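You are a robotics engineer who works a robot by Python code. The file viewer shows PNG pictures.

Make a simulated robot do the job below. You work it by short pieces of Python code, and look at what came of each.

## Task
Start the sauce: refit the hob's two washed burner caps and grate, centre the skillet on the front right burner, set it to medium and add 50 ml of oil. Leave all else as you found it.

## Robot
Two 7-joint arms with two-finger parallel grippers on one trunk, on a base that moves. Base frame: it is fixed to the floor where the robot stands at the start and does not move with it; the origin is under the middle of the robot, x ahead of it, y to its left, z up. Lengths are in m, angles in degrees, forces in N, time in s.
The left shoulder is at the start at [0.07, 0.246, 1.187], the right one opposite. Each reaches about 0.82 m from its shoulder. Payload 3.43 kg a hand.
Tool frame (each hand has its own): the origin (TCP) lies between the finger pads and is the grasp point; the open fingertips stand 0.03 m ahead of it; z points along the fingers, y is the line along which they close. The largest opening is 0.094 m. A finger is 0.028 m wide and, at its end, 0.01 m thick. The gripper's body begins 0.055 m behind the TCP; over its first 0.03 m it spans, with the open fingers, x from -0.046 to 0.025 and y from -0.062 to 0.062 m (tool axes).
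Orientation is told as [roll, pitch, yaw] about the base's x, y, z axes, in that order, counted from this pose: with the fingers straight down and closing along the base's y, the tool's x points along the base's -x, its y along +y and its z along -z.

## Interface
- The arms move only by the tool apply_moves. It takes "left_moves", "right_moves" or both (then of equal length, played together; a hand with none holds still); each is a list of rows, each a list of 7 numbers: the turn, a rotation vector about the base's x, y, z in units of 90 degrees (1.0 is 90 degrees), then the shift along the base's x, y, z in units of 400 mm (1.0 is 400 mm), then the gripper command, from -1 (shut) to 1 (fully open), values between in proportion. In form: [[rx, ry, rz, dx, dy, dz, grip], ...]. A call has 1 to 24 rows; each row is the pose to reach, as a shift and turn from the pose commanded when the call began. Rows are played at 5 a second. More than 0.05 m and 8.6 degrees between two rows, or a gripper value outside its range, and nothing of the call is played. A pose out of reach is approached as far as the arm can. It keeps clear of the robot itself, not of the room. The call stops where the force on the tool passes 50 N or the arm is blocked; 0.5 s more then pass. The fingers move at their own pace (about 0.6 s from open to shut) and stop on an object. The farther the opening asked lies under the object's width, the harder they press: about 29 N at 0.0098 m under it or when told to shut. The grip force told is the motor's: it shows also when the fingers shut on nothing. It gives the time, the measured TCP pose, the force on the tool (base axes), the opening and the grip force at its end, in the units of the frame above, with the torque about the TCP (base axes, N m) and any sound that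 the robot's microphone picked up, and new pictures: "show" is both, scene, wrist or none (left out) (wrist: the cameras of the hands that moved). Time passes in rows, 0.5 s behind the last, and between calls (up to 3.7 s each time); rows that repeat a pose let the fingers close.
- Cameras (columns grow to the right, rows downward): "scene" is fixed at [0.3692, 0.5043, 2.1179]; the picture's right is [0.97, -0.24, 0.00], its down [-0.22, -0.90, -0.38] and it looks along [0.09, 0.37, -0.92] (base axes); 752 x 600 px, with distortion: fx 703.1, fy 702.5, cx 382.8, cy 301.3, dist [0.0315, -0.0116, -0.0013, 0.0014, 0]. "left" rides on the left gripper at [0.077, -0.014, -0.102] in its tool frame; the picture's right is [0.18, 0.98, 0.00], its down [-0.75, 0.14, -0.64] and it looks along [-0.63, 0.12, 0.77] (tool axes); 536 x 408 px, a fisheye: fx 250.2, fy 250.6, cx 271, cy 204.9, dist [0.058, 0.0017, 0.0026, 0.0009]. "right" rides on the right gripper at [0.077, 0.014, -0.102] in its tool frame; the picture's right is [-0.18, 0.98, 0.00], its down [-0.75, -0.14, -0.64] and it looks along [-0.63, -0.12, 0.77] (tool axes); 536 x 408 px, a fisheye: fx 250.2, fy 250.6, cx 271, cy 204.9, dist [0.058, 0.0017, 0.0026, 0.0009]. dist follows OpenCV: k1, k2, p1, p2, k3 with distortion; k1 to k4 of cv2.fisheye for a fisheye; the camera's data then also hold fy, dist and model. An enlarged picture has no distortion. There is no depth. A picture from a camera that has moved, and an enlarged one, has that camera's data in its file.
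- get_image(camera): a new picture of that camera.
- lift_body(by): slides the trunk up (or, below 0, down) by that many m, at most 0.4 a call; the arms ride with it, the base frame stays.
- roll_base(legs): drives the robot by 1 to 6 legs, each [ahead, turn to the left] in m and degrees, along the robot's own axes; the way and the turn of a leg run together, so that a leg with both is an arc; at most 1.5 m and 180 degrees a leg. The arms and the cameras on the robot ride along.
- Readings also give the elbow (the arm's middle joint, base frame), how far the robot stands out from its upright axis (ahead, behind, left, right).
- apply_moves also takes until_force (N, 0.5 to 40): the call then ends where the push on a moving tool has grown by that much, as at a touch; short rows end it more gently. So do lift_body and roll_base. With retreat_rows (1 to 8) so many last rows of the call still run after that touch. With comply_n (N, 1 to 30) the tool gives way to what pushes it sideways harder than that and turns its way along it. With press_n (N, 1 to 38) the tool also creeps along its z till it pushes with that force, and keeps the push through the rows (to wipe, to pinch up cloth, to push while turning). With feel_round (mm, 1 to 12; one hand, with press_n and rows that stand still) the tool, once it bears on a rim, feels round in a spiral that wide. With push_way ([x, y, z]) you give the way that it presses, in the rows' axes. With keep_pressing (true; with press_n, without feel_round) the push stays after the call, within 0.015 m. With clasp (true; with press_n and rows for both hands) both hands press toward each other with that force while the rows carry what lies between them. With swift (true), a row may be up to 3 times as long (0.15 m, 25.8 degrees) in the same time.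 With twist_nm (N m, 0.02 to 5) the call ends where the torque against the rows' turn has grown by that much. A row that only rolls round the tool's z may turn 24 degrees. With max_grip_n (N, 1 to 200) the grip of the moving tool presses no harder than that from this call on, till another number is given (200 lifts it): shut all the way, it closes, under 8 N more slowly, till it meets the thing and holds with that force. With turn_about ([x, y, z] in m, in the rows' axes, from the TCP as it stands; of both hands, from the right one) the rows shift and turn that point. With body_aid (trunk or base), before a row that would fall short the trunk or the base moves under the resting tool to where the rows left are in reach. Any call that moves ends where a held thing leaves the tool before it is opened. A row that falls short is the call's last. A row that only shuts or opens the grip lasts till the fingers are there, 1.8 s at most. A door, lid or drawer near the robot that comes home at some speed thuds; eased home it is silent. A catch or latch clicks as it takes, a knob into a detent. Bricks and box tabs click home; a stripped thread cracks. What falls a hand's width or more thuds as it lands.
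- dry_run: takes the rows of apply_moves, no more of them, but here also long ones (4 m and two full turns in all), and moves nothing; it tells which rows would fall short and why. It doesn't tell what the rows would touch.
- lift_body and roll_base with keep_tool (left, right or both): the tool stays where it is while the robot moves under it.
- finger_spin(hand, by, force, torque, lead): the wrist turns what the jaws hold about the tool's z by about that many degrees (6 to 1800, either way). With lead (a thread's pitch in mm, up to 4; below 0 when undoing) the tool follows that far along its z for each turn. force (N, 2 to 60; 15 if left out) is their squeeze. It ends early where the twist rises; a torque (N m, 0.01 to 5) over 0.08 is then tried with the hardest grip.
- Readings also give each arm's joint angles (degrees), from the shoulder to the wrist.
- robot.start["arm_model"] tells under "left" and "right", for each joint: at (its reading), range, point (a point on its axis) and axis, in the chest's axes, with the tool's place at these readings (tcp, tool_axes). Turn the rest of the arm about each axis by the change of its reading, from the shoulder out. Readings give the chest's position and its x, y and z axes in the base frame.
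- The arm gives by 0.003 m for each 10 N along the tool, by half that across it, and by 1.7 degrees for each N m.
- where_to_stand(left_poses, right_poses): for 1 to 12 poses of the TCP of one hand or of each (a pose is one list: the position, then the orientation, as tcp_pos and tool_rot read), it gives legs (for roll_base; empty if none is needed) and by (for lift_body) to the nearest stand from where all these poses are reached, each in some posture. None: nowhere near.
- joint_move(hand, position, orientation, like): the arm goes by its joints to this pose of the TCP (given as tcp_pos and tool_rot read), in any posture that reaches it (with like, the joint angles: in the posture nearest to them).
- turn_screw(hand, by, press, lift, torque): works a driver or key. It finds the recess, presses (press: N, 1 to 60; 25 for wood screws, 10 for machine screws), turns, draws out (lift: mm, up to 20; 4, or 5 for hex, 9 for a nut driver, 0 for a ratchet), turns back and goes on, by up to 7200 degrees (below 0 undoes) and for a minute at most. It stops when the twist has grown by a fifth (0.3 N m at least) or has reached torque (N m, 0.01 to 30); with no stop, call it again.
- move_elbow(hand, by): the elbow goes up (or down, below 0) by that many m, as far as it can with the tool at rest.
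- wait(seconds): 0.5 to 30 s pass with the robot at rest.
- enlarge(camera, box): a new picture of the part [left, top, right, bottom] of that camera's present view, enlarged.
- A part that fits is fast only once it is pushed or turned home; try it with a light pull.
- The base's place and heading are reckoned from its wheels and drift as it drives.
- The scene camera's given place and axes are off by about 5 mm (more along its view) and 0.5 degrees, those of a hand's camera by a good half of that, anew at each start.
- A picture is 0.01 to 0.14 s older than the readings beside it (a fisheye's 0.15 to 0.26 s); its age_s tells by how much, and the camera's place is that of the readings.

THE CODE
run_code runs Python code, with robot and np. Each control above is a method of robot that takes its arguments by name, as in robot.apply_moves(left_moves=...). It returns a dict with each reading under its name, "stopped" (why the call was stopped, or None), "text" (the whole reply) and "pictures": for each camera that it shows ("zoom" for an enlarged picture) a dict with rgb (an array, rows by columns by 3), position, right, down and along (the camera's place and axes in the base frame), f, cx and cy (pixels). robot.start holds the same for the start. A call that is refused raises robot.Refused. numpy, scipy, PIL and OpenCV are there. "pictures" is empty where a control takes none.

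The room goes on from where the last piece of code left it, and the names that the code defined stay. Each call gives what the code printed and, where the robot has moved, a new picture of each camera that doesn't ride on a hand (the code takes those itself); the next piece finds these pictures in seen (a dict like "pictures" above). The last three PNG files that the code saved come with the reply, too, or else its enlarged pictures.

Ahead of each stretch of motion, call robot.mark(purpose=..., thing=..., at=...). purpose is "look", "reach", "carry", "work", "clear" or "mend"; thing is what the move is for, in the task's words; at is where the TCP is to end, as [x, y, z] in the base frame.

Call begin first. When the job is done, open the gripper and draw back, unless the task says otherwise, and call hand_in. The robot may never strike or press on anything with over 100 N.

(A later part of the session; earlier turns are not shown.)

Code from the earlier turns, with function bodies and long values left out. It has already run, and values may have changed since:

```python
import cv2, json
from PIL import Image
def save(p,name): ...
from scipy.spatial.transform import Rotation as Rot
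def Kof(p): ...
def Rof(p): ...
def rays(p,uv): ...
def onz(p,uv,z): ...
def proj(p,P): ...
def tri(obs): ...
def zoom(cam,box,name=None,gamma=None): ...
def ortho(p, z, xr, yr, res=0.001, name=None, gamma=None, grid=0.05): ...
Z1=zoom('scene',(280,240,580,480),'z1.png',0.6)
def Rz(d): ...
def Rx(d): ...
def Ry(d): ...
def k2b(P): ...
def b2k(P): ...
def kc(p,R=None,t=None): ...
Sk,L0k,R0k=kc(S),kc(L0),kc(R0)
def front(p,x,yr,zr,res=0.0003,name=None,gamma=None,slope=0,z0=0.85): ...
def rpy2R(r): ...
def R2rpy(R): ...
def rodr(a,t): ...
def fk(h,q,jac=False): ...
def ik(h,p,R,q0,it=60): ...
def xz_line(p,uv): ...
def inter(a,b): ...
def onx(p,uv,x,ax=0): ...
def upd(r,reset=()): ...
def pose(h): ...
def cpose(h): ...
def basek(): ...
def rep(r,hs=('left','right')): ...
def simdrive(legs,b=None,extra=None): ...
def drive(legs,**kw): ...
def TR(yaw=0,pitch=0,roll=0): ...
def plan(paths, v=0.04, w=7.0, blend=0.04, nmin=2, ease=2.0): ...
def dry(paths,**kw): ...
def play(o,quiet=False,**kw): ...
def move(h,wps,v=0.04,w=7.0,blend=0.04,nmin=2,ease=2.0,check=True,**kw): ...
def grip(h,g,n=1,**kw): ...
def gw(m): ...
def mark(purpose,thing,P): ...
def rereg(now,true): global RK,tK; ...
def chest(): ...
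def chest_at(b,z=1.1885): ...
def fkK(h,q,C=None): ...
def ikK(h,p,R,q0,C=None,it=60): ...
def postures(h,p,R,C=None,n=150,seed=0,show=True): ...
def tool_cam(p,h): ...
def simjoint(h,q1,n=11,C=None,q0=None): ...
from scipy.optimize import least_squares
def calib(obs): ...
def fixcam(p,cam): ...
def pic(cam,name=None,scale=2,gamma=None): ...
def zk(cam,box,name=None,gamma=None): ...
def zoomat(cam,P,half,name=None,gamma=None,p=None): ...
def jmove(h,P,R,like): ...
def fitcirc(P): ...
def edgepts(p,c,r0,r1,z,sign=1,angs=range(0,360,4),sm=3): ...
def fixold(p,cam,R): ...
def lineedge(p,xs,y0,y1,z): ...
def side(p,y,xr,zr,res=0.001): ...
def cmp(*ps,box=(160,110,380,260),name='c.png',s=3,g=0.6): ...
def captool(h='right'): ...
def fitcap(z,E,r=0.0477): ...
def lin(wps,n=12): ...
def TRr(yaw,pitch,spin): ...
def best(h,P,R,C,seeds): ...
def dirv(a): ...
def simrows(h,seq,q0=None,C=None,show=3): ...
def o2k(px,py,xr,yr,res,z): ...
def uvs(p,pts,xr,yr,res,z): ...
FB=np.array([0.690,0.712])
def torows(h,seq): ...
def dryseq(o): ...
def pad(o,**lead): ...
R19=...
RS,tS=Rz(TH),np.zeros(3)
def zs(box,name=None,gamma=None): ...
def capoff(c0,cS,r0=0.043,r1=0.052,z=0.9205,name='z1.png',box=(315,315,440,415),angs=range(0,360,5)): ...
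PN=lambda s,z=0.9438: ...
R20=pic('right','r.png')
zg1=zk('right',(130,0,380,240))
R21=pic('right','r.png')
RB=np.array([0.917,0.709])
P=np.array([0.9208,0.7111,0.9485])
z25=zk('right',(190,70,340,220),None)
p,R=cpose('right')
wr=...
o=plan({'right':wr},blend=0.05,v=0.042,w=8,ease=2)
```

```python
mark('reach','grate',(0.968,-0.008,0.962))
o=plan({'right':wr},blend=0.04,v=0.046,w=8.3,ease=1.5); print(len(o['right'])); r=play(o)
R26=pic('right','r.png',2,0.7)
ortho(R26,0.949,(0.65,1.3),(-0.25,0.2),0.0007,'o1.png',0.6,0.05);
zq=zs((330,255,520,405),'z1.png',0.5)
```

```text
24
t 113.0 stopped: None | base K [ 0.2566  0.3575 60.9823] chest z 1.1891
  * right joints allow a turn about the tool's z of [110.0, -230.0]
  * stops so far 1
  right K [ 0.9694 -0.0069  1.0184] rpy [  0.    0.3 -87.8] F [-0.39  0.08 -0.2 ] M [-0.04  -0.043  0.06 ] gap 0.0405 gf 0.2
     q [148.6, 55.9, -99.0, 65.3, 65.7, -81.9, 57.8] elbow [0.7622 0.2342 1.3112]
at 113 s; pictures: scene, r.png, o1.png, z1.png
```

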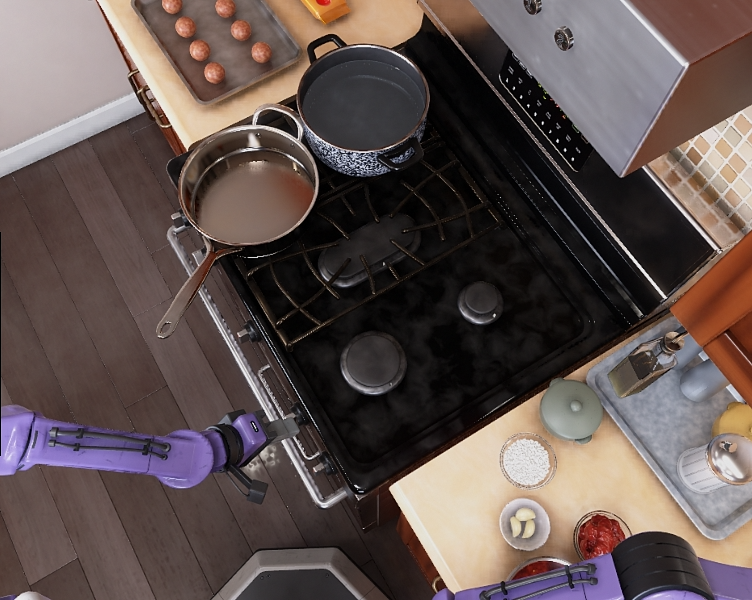

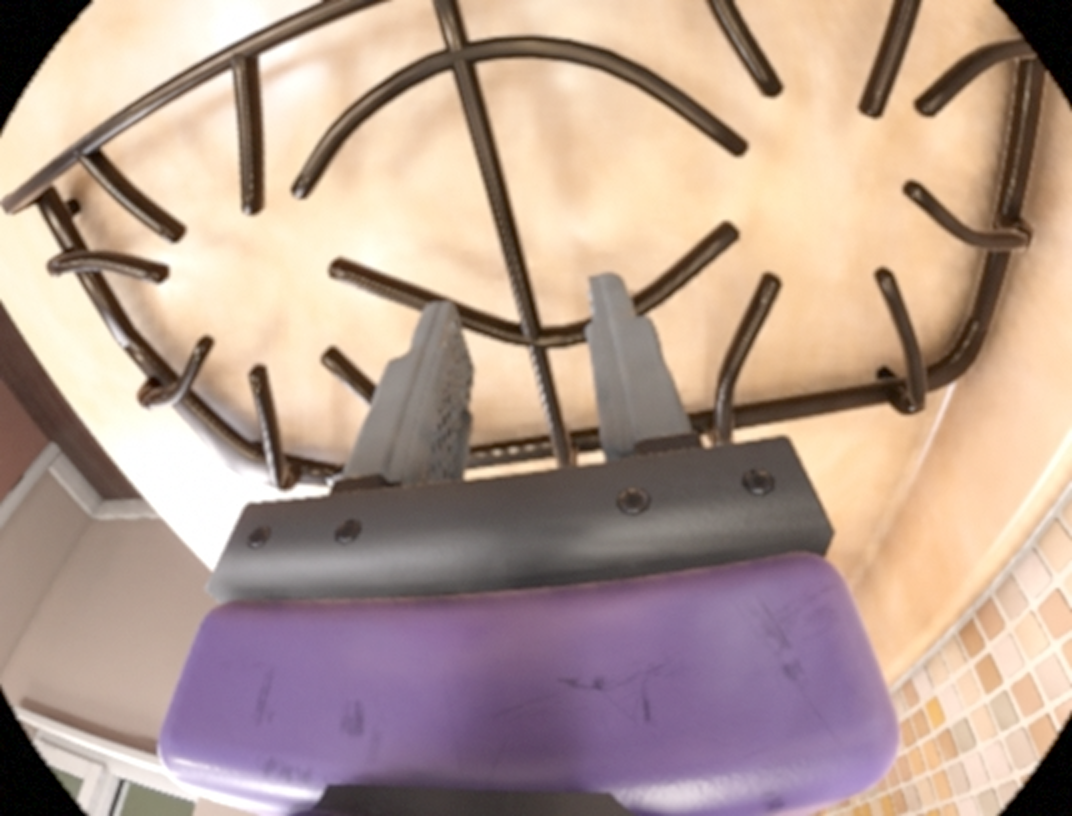

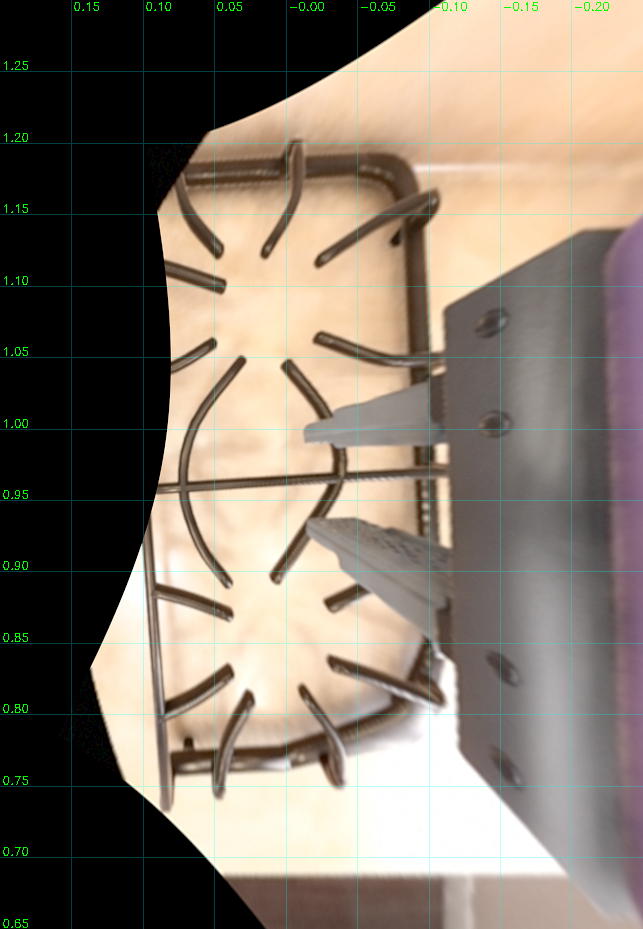

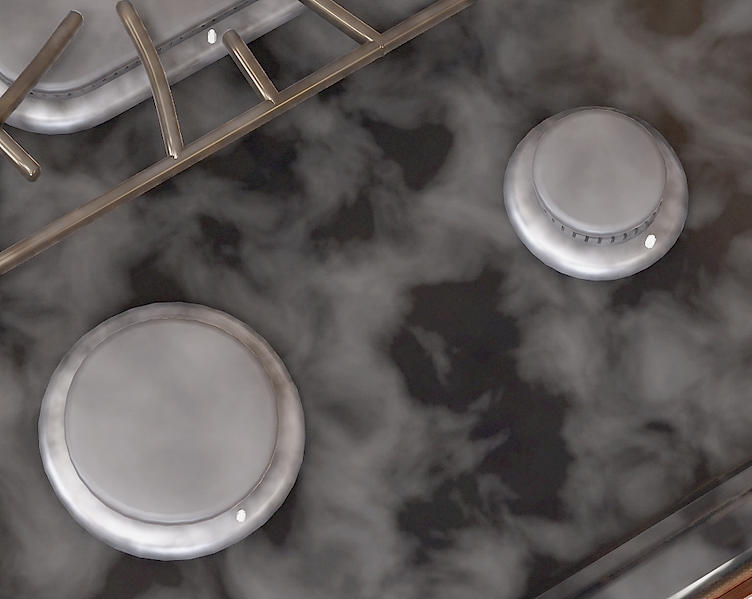

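```python
bx=((0.65,1.3),(-0.25,0.2),0.0007)
pairs=[((344,456),(340,478)),((230,570),(228,583)),((279,567),(276,578)),((244,328),(241,361)),((291,332),(287,365)),((254,682),(249,696)),((310,680),(303,690)),((339,650),(332,662)),((325,312),(320,339)),((232,657),(229,671)),((165,700),(163,710))]
for a,b in pairs: print(tri([(zg1,uvs(zg1,[a],*bx,0.945)[0]),(R26,uvs(R26,[b],*bx,0.949)[0])]))
Z1k=kc(Z1,RS,tS)
cv=Image.fromarray(ortho(Z1k,0.918,(0.87,0.97),(0.645,0.745),0.0002,None,0.5,None)); zq2=zs((440,265,520,335))
cv2_=ortho(zq2,0.9205,(0.87,0.97),(0.645,0.745),0.0002,None,0.5,None)
Image.fromarray(np.hstack([np.array(cv),cv2_,(np.array(cv)*0.5+cv2_*0.5).astype(np.uint8)])).save('c.png')
zg2=zk('right',(190,0,340,190)); ortho(zg2,0.952,(0.88,1.05),(-0.08,0.1),0.00025,'o2.png',0.6,0.02);
```

```text
(array([ 0.9658, -0.0362,  0.9528]), [0.0004, 0.0004])
(array([0.8928, 0.0401, 0.9507]), [0.0006, 0.0006])
(array([0.8958, 0.0066, 0.9499]), [0.0005, 0.0005])
(array([1.045 , 0.0317, 0.9556]), [0.001, 0.001])
(array([1.0424, 0.0007, 0.9554]), [0.0009, 0.0009])
(array([0.8154, 0.0249, 0.9519]), [0.0014, 0.0014])
(array([ 0.8178, -0.0131,  0.9505]), [0.0016, 0.0016])
(array([ 0.8377, -0.0328,  0.9509]), [0.0013, 0.0013])
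(array([ 1.0611, -0.0228,  0.9531]), [0.0009, 0.0009])
(array([0.8326, 0.0392, 0.9517]), [0.0009, 0.0009])
(array([0.8049, 0.0847, 0.9506]), [0.001, 0.001])
at 113 s; pictures: c.png, o2.png
```

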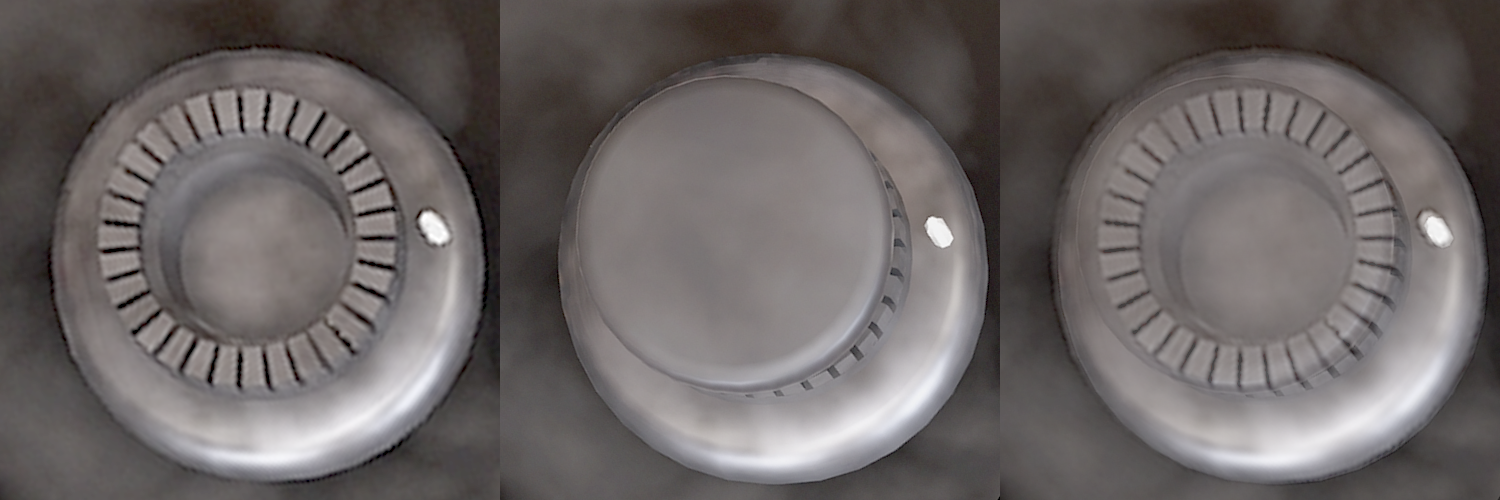

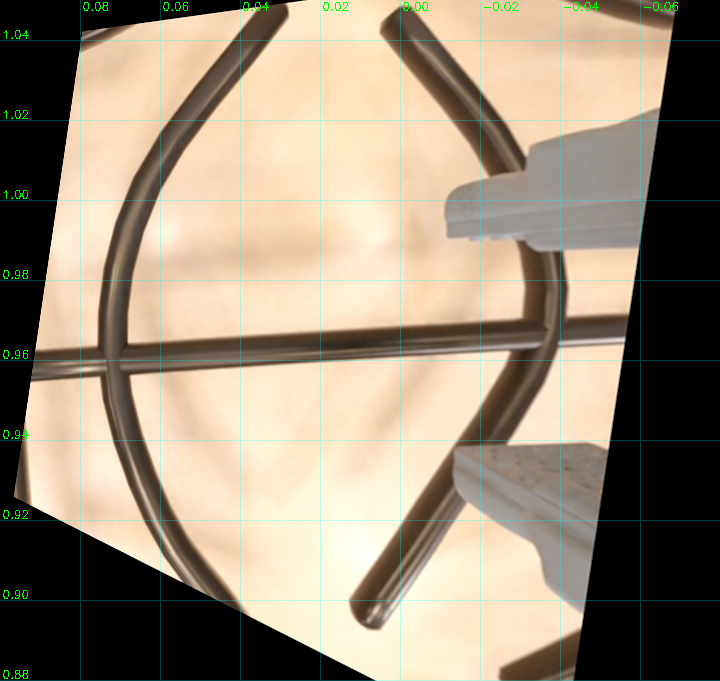

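```python
L26=pic('left'); za_=zoomat('left',np.r_[RB,0.917],22,None,None,L26); zb_=zoomat('left',np.r_[FB,0.917],55,None,None,L26)
a=front(za_,0.921,(0.655,0.765),(0.885,0.95),0.00011,None,0.5); b=front(zb_,0.69,(0.635,0.785),(0.865,0.965),0.00015,None,0.5)
Image.fromarray(a).save('z1.png');Image.fromarray(b).save('z2.png')
```

```text
at 113 s; pictures: z1.png, z2.png
```

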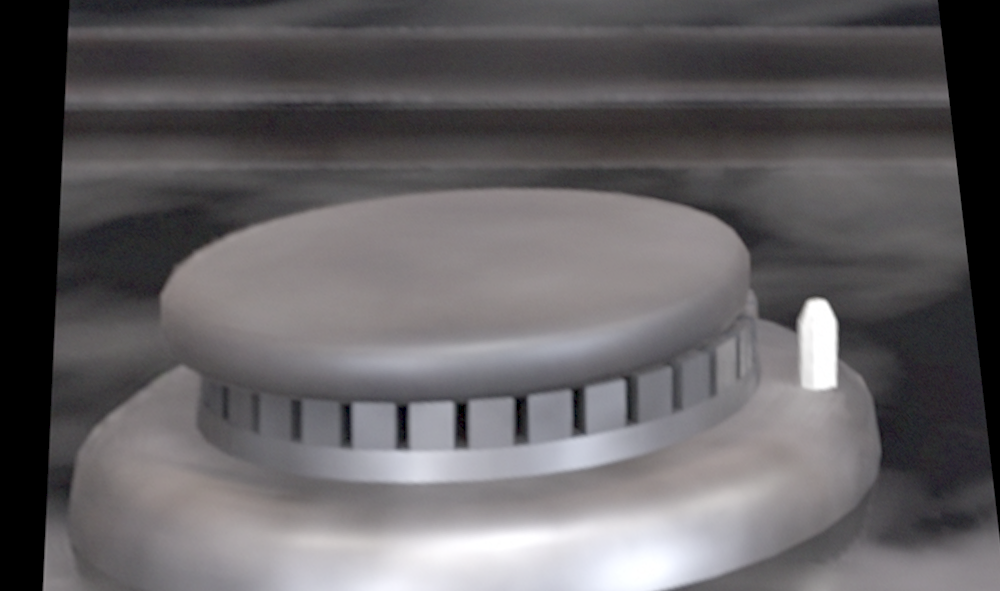

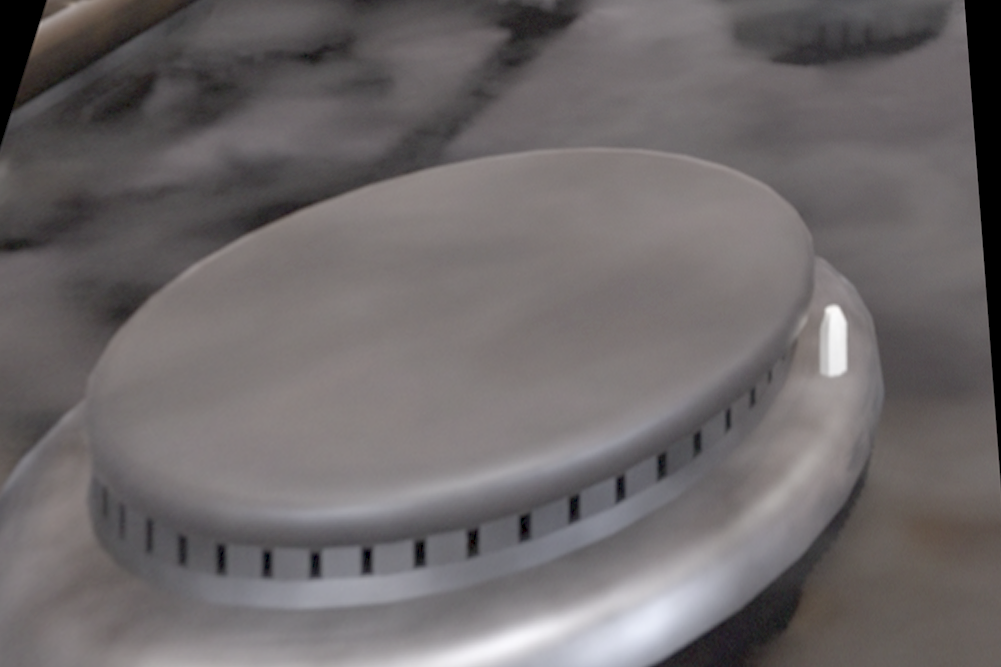

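```python
PG=np.array([0.9643,-0.007,0.956]); YG=-86.7; mark('reach','grate',PG)
r=move('right',[(PG+[0,0,0.04],TR(YG),gw(0.02)),(PG,TR(YG))],v=0.015,blend=0.01,until_force=6)
assert not r['stopped']
r=grip('right',-1,1,max_grip_n=200)
R27=pic('right','r.png',2,0.7)
```

```text
dry 7 rows: every row is in reach
OFF by 0.032634038268022185
t 115.3 stopped: stopped in row 5 (right hand): the force on the tool changed by as much as was asked; the commanded pose now lies on the row's line, as far along as the tool got | base K [ 0.2566  0.3575 60.9823] chest z 1.189
  * right joints allow a turn about the tool's z of [120.0, -230.0]
  * stops so far 1
  * stopped in row 5 (right hand) the force on the tool changed by as much as was asked; the commanded pose now lies on the row's line, as far along as the tool got
  right K [ 0.9653 -0.0059  0.9886] rpy [ -0.1   0.2 -86.6] F [0.45 0.21 0.5 ] M [-0.002 -0.01   0.   ] gap 0.0205 gf 0.0
     q [147.1, 57.3, -96.0, 67.4, 64.3, -77.0, 54.2] elbow [0.768  0.2351 1.3012]
Traceback (most recent call last):
  File "code70", line 4, in <module>
    assert not r['stopped']
           ^^^^^^^^^^^^^^^^
AssertionError
at 115 s; pictures: scene
```

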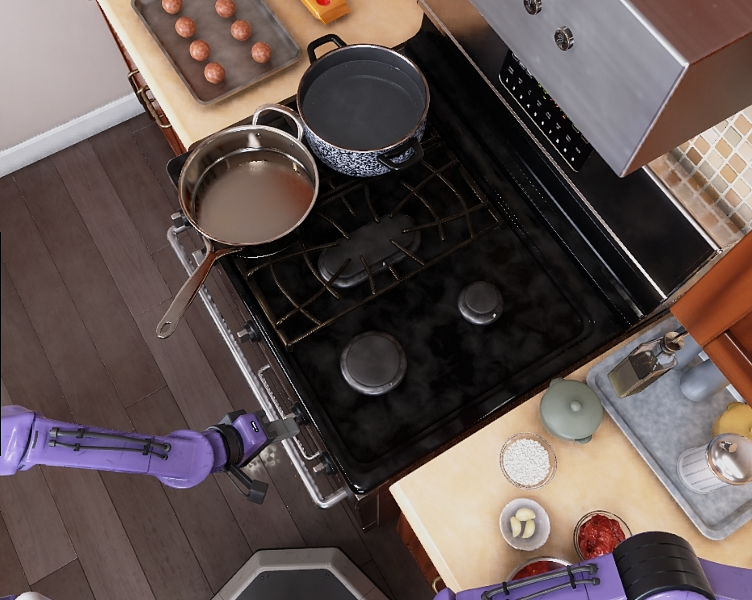

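```python
R27=pic('right','r.png',2,0.7); zg3=zk('right',(190,40,340,220),'z1.png',0.7); ortho(zg3,0.957,(0.88,1.05),(-0.08,0.1),0.00025,'o2.png',0.6,0.02);
```

```text
at 115 s; pictures: r.png, z1.png, o2.png
```

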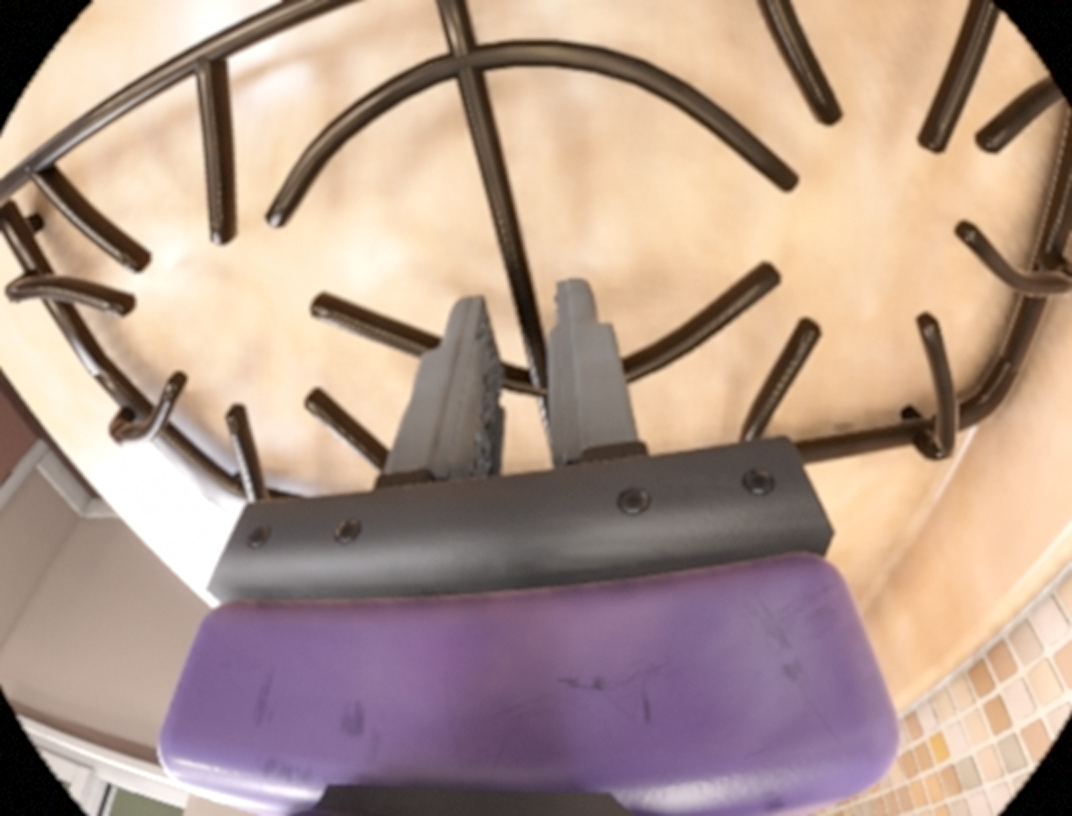

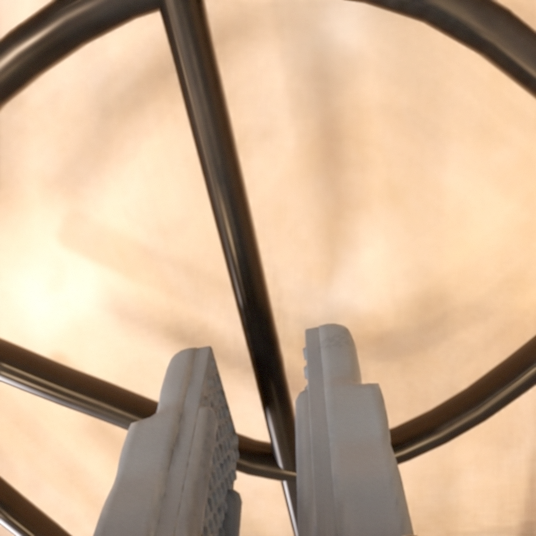

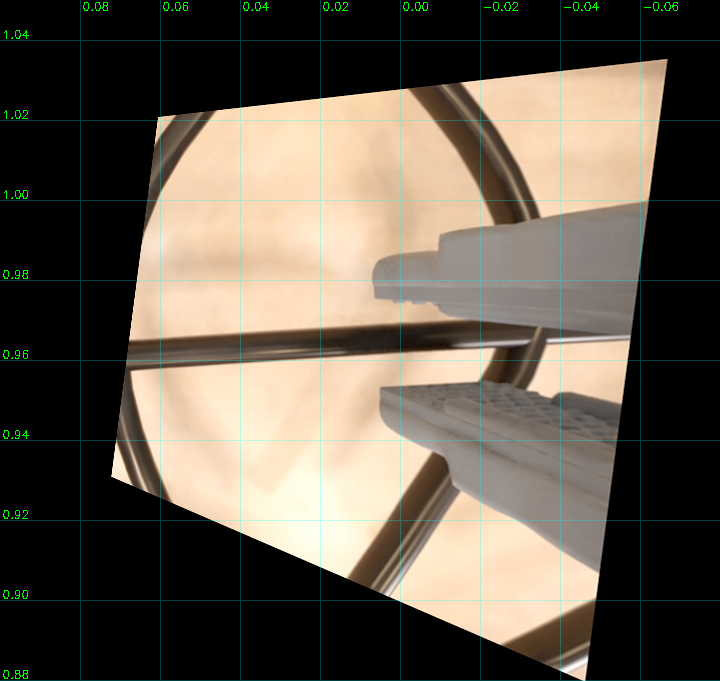

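```python
PG=np.array([0.9652,0.0015,0.959]); mark('reach','grate',PG)
g=gw(0.016)
o=[(np.array([0.9655,-0.002,0.9895]),TR(YG),g),(np.array([0.9655,0.0018,0.989]),TR(YG),g)]+[(PG+[0,0,dz],TR(YG),g) for dz in (0.025,0.02,0.015,0.01,0.005,0.001,0)]
r=play({'right':o},until_force=6)
assert not r['stopped']
r=grip('right',-1,1,max_grip_n=200)
R27=pic('right','r.png',2,0.7)
```

```text
t 117.5 stopped: None | base K [ 0.2566  0.3575 60.9823] chest z 1.1891
  * right joints allow a turn about the tool's z of [120.0, -230.0]
  * stops so far 1
  right K [0.964  0.0003 0.9596] rpy [ -0.1   0.2 -86.6] F [ 0.67  1.19 -0.3 ] M [0.012 0.008 0.01 ] gap 0.0162 gf 0.0
     q [145.3, 59.1, -92.1, 68.2, 62.9, -72.6, 52.9] elbow [0.772  0.2345 1.2895]
t 118.0 stopped: None | base K [ 0.2566  0.3575 60.9823] chest z 1.1879
  * left_mean force [0.3, -0.32, 0.27]
  * right_mean force [0.09, -0.37, 3.32]
  * right joints allow a turn about the tool's z of [120.0, -230.0]
  * stops so far 1
  right K [0.9654 0.     0.9621] rpy [  0.4  -0.3 -86.3] F [-0.44 -0.62  7.2 ] M [0.031 0.096 0.13 ] gap 0.0078 gf 29.0
     q [145.2, 58.6, -92.2, 68.7, 62.9, -72.0, 52.2] elbow [0.7667 0.2364 1.2891]
at 118 s; pictures: scene, r.png
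```

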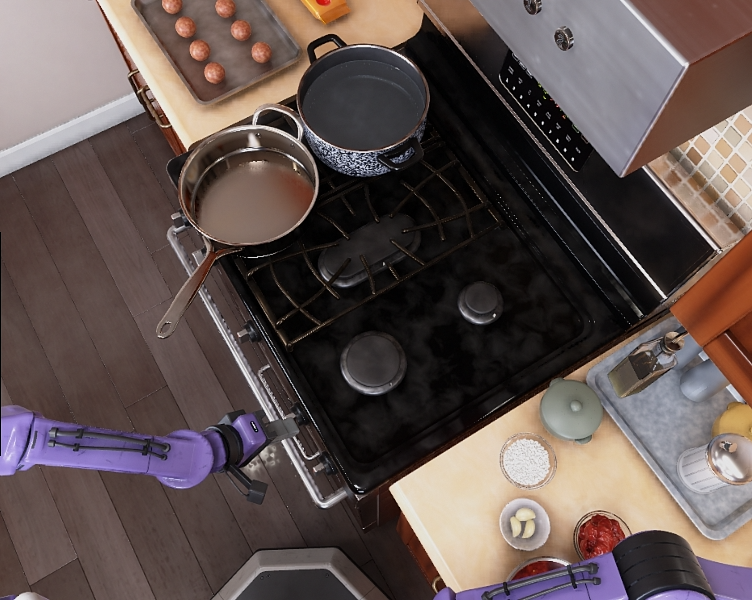

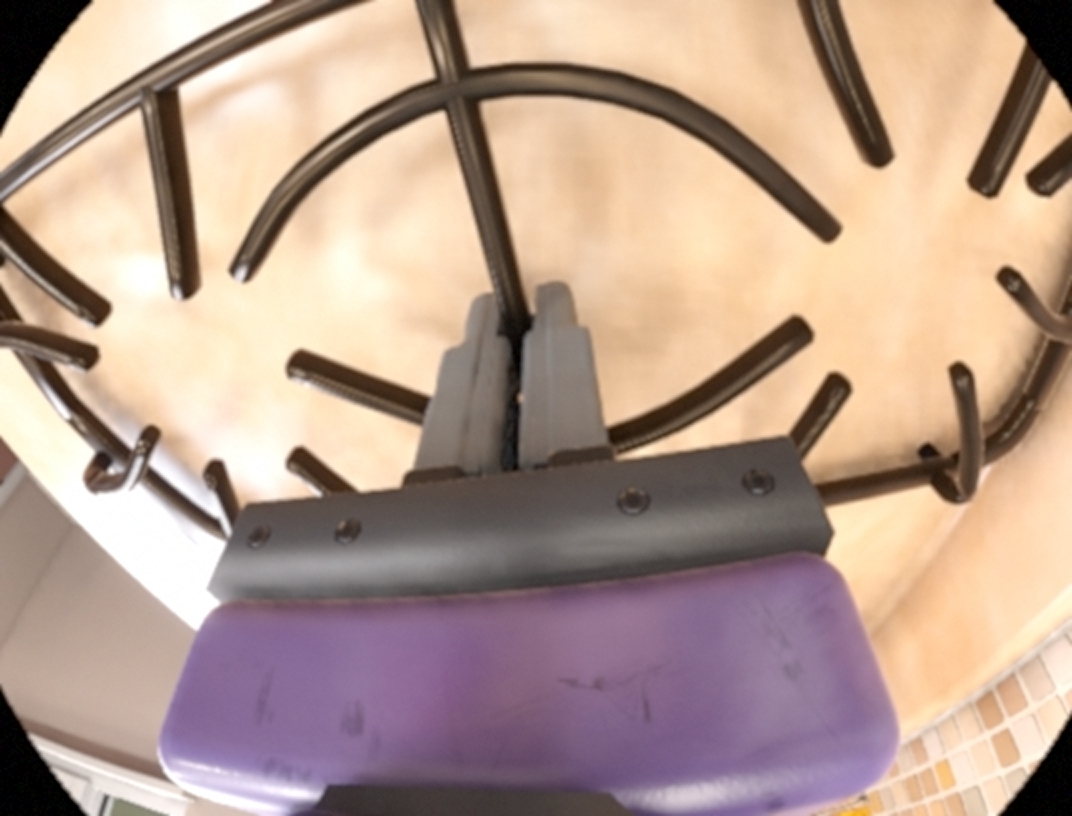

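```python
mark('carry','grate',(0.805,0.70,0.95))
Rg0=tool_cam(R27,'right')
r=move('right',[(PG+[-0.002,-0.0015,0.022],TR(YG))],v=0.007)
R28=pic('right','r.png',2,0.7)
Image.fromarray(cv2.resize((0.5*np.asarray(R27['rgb'])+0.5*np.asarray(R28['rgb'])).astype(np.uint8)[:280],None,fx=2,fy=2)).save('c.png')
```

```text
dry 6 rows: every row is in reach
t 119.7 stopped: None | base K [ 0.2566  0.3575 60.9823] chest z 1.1881
  * right joints allow a turn about the tool's z of [120.0, -230.0]
  * stops so far 1
  right K [ 0.9648 -0.002   0.9731] rpy [ -0.3   0.6 -86.6] F [ -1.     2.47 -17.9 ] M [0.145 0.102 0.21 ] gap 0.0078 gf 29.4
     q [146.6, 57.5, -94.1, 68.9, 63.4, -74.6, 53.2] elbow [0.7686 0.2368 1.2959]
at 120 s; pictures: scene, r.png, c.png
```

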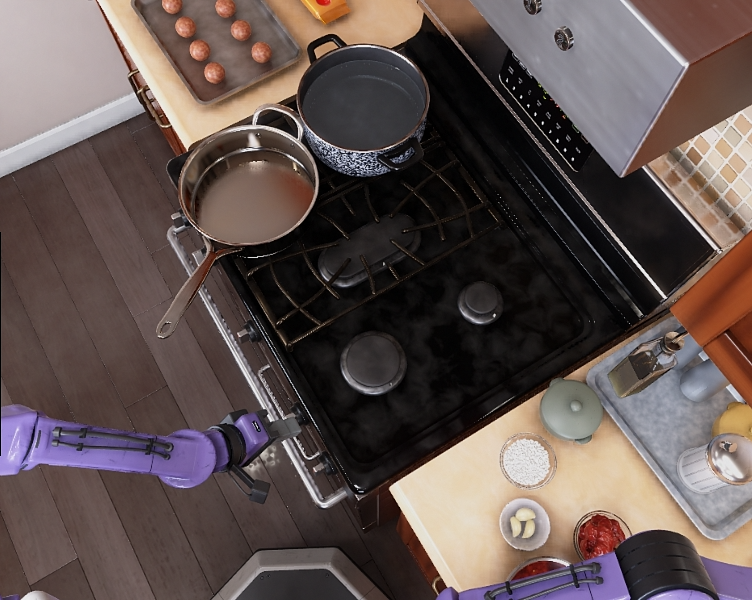

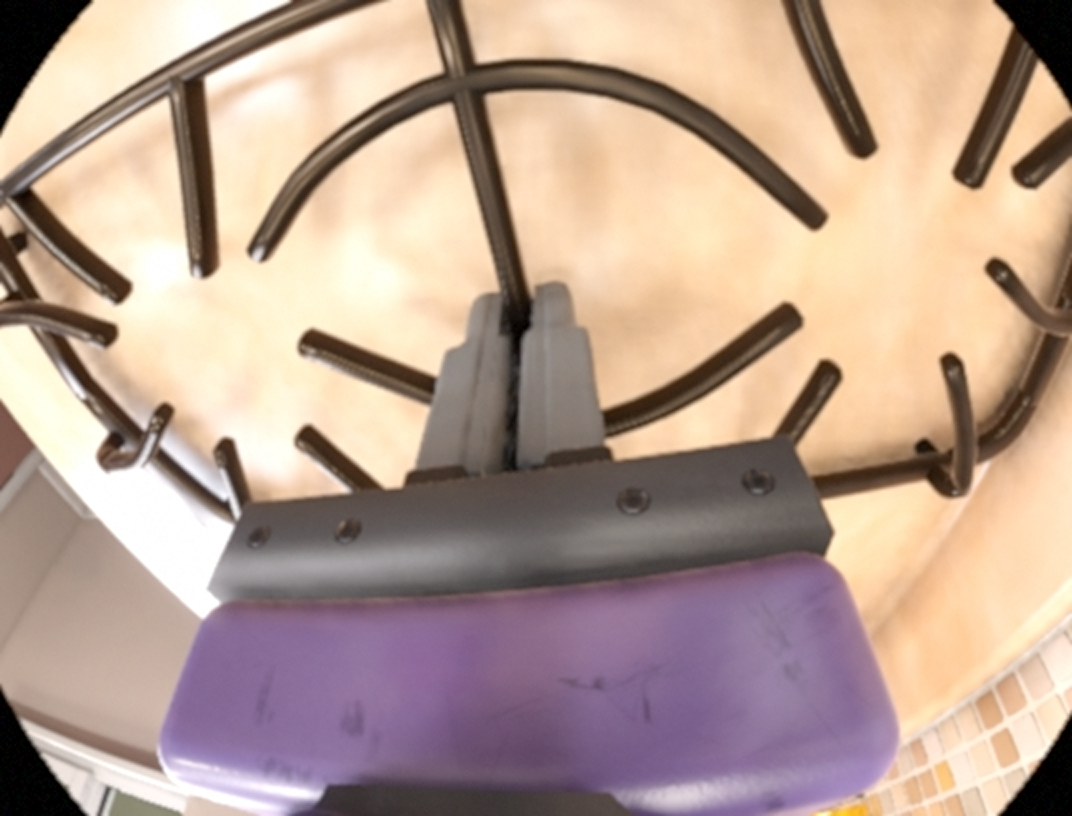

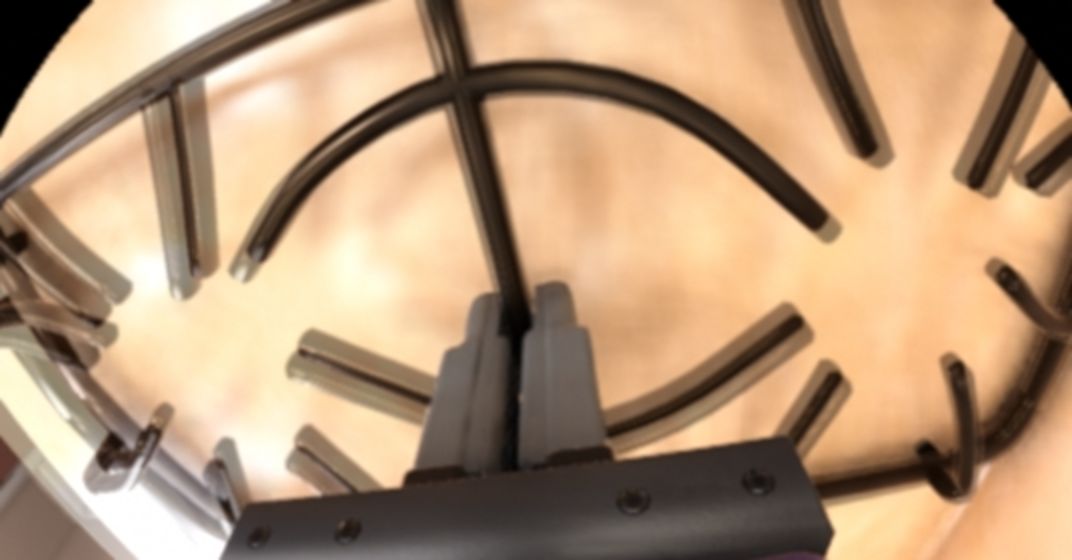

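```python
f26=np.array([(457,57),(536,338),(299,191),(337,267),(741,150),(731,231),(250,208),(178,234),(163,272),(330,355),(773,89),(871,110),(925,107),(911,189),(883,276),(772,279),(259,372),(206,342)])/2
f27=np.array([(455,87),(0,0),(240,272),(296,366),(834,234),(803,326),(182,290),(101,312),(90,355),(297,457),(880,159),(983,188),(1038,188),(1006,276),(960,371),(840,381),(216,467),(150,433)])/2
f28=np.array([(463,84),(0,0),(259,252),(307,344),(820,221),(793,314),(203,269),(123,293),(109,333),(305,434),(866,149),(967,180),(1024,179),(995,268),(951,361),(830,368),(226,444),(165,409)])/2
GM=np.array([onz(R26,u,0.9535+0.015*(onz(R26,u,0.953)[0]-0.965)) for u in f26]); G0=np.array([0.9645,0.0,0.9535])
def gfit(p,f,x0=None):
    ok=f[:,0]>0
    s=least_squares(lambda x:(proj(p,(GM[ok]-G0)@Rot.from_euler('xyz',x[3:],degrees=True).as_matrix().T+x[:3])-f[ok]).ravel(),np.r_[G0,0,0,0] if x0 is None else x0,loss='soft_l1',x_scale=[.001]*3+[1]*3)
    return s.x,np.abs(s.fun).mean()
print(gfit(R27,f27)); print(gfit(R28,f28))
zk('right',(225,120,295,190),'z1.png',0.6);
```

```text
(array([ 0.9646,  0.0006,  0.9515,  1.0221,  0.9981, -0.138 ]), np.float64(0.7026435026456914))
(array([ 0.9652, -0.0007,  0.953 ,  1.178 ,  0.3193, -0.5131]), np.float64(0.5405803714066785))
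at 120 s; pictures: z1.png
```

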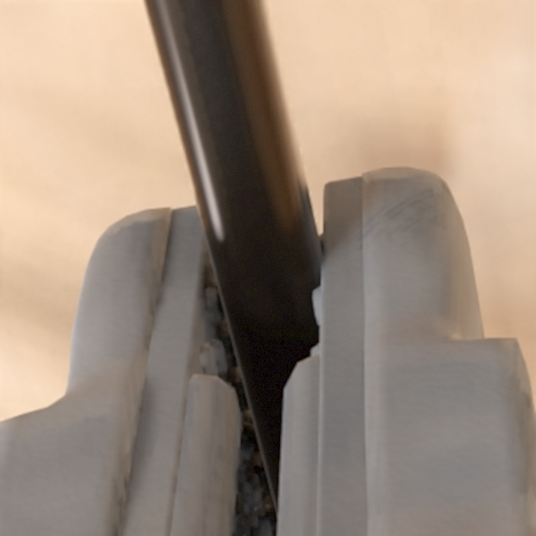

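```python
p,R=cpose('right')
r=play({'right':[(p+[0,0,dz],R,-1) for dz in (0.002,0.004,0.005,0.005)]})
R29=pic('right','r.png',2,0.7)
Image.fromarray(cv2.resize((0.5*np.asarray(R29['rgb'])+0.5*np.asarray(R28['rgb'])).astype(np.uint8)[:280],None,fx=2,fy=2)).save('c.png')
def track(pa,pb,f):
    a=cv2.cvtColor(np.asarray(pa['rgb']).astype(np.uint8),cv2.COLOR_RGB2GRAY);b=cv2.cvtColor(np.asarray(pb['rgb']).astype(np.uint8),cv2.COLOR_RGB2GRAY)
    n,st,err=cv2.calcOpticalFlowPyrLK(a,b,f.astype(np.float32).reshape(-1,1,2),None,winSize=(15,15),maxLevel=2); n=n.reshape(-1,2).astype(float); n[(f[:,0]==0)|(st.ravel()==0)]=0; return n
f29=track(R28,R29,f28); print(gfit(R29,f29))
```

```text
t 120.6 stopped: None | base K [ 0.2566  0.3575 60.9823] chest z 1.1882
  * right joints allow a turn about the tool's z of [120.0, -230.0]
  * stops so far 1
  right K [ 0.9655 -0.0024  0.9798] rpy [ -0.4   0.3 -86.7] F [ -1.06   1.25 -16.  ] M [0.173 0.137 0.14 ] gap 0.0077 gf 29.0
     q [146.8, 57.1, -94.6, 68.5, 63.3, -75.5, 54.0] elbow [0.7648 0.2352 1.3014]
(array([ 0.9663,  0.0001,  0.9534,  1.3485,  0.6467, -0.5241]), np.float64(0.595405255258505))
at 121 s; pictures: scene, r.png, c.png
```

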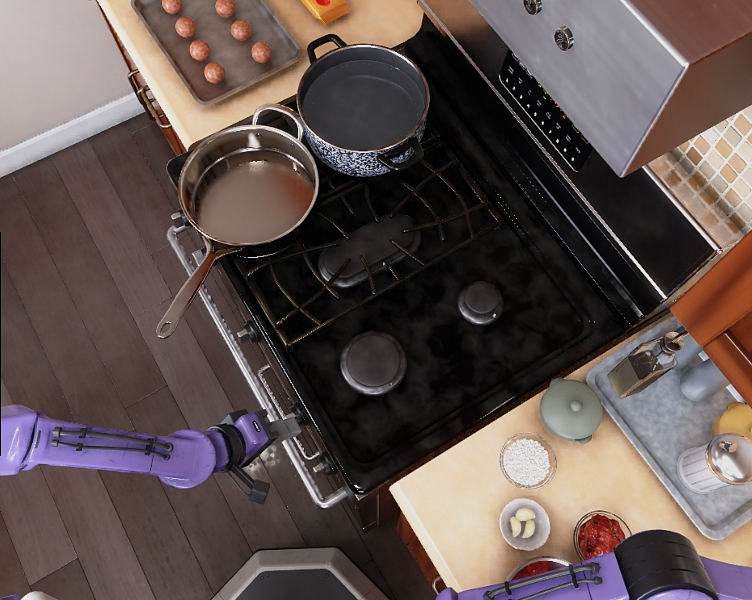

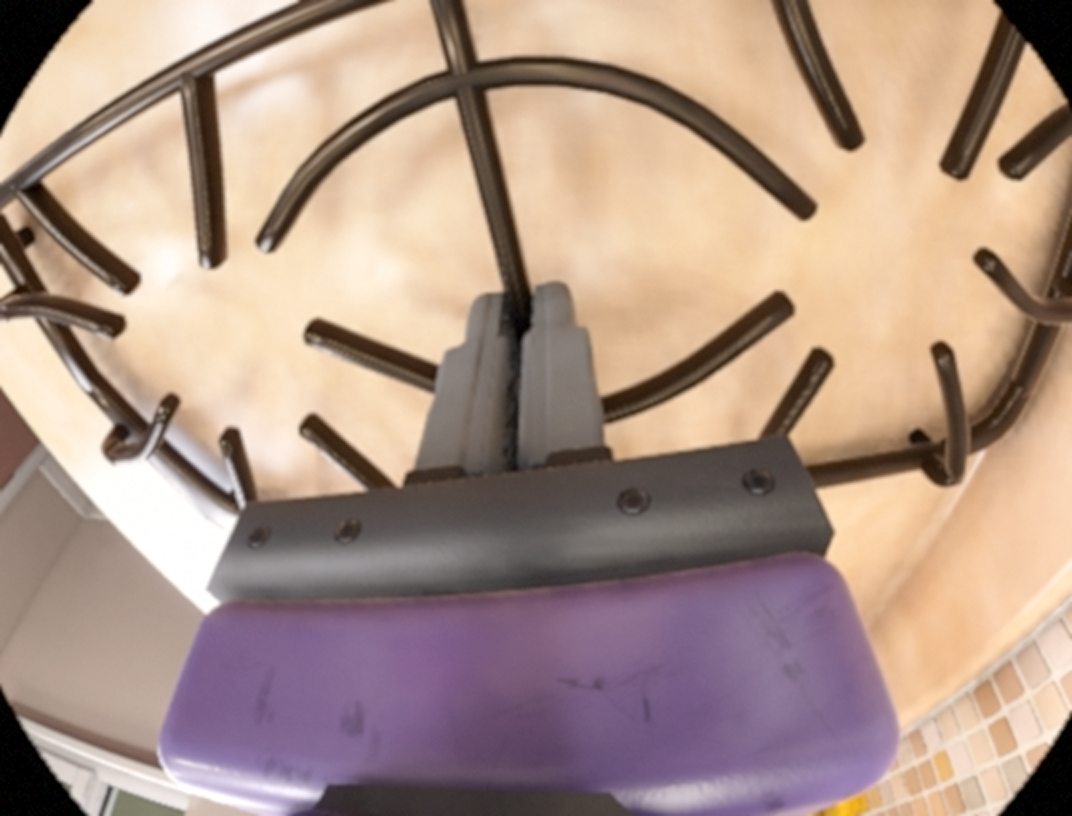

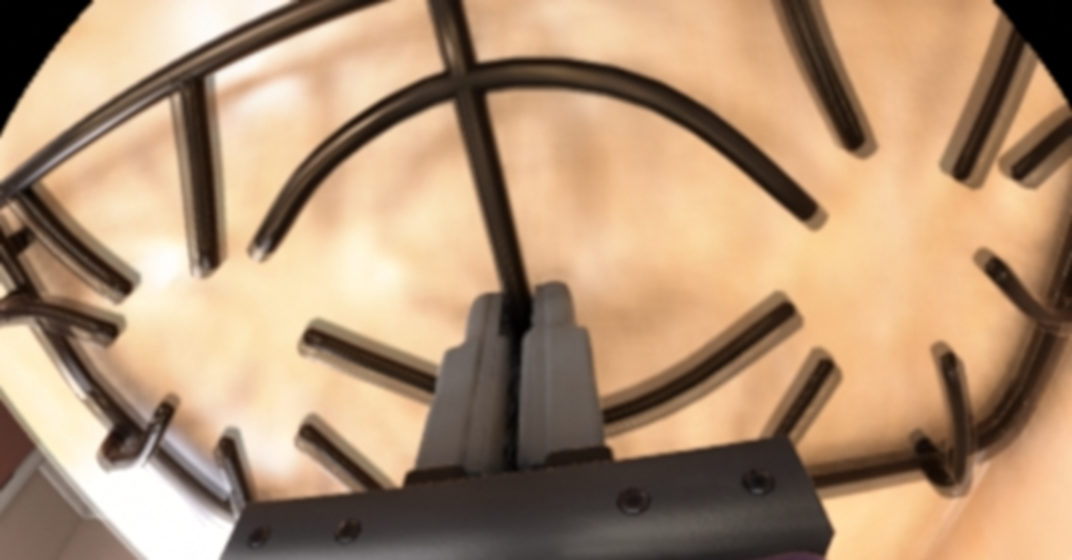

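```python
H=lambda *a: np.array(a)/2
print('spoon end',tri([(R20,H(878,258)),(R21,H(930,518))]))
print('sugar top',tri([(R20,H(940,435)),(R21,H(1020,668))]),'sugar base front',onz(R20,H(892,293),0.918),onz(R21,H(955,522),0.918),'sides',onz(R20,[H(857,318),H(928,305)],0.918))
print('glass base',onz(R20,[H(232,380),H(290,376)],0.914),'jar',onz(R20,[H(390,438),H(412,445)],0.914))
print('can rim',onz(R21,[H(915,240),H(950,110),H(1005,20),H(940,350),H(1020,370)],0.98), onz(R20,[H(900,10),H(930,85),H(1010,120),H(1065,108)],0.98))
print('green knob',onz(R19,H(411,330),0.99),onz(R19,H(411,330),0.97),onz(Sk,(576,406),0.98))
print('bottle base',onz(R19,[H(205,249),H(265,249),H(280,305)],0.918))
print('grate feet',onz(R26,[H(74,206),H(884,373)],0.914), onz(zg1,uvs(zg1,[(192,830)],(0.65,1.3),(-0.25,0.2),0.0007,0.945),0.914))
print('right frame',onz(R26,[H(520,450),H(800,405),H(950,370),H(310,468)],0.926),'rear frame',onz(R26,[H(1025,100),H(985,310)],0.926),'front',onz(R26,[H(55,210),H(125,335),H(200,420)],0.926))
ortho(zg1,0.926,(0.65,1.3),(-0.25,0.2),0.0007,'o1.png',0.6,0.05);ortho(R26,0.926,(0.65,1.3),(-0.25,0.2),0.0007,'o2.png',0.6,0.05);
```

```text
spoon end (array([0.8942, 0.1923, 0.9644]), [0.0004, 0.0004])
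sugar top (array([1.075 , 0.2763, 1.0356]), [0.0022, 0.0022]) sugar base front [1.0257 0.2602 0.918 ] [1.009  0.2568 0.918 ] sides [[1.0582 0.2332 0.918 ]
 [1.0634 0.3106 0.918 ]]
glass base [[ 0.8956 -0.3211  0.914 ]
 [ 0.92   -0.2666  0.914 ]] jar [[ 1.0963 -0.2786  0.914 ]
 [ 1.1304 -0.2696  0.914 ]]
can rim [[0.7001 0.1606 0.98  ]
 [0.6642 0.1766 0.98  ]
 [0.6438 0.2    0.98  ]
 [0.7478 0.1712 0.98  ]
 [0.7766 0.2149 0.98  ]] [[0.7272 0.1601 0.98  ]
 [0.7603 0.1793 0.98  ]
 [0.7838 0.228  0.98  ]
 [0.7801 0.2591 0.98  ]]
green knob [0.9219 0.4503 0.99  ] [0.9298 0.4671 0.97  ] [0.925  0.4414 0.98  ]
bottle base [[1.0614 0.427  0.918 ]
 [1.0214 0.4358 0.918 ]
 [1.0304 0.4772 0.918 ]]
grate feet [[ 0.7403  0.0679  0.914 ]
 [ 1.1627 -0.1064  0.914 ]] [[0.7325 0.0672 0.914 ]]
right frame [[ 0.945  -0.1207  0.926 ]
 [ 1.1022 -0.1121  0.926 ]
 [ 1.2025 -0.1002  0.926 ]
 [ 0.8149 -0.1183  0.926 ]] rear frame [[ 1.2031  0.0524  0.926 ]
 [ 1.2135 -0.0602  0.926 ]] front [[ 0.7394  0.0707  0.926 ]
 [ 0.7412 -0.0064  0.926 ]
 [ 0.7576 -0.0711  0.926 ]]
at 121 s; pictures: o1.png, o2.png
```

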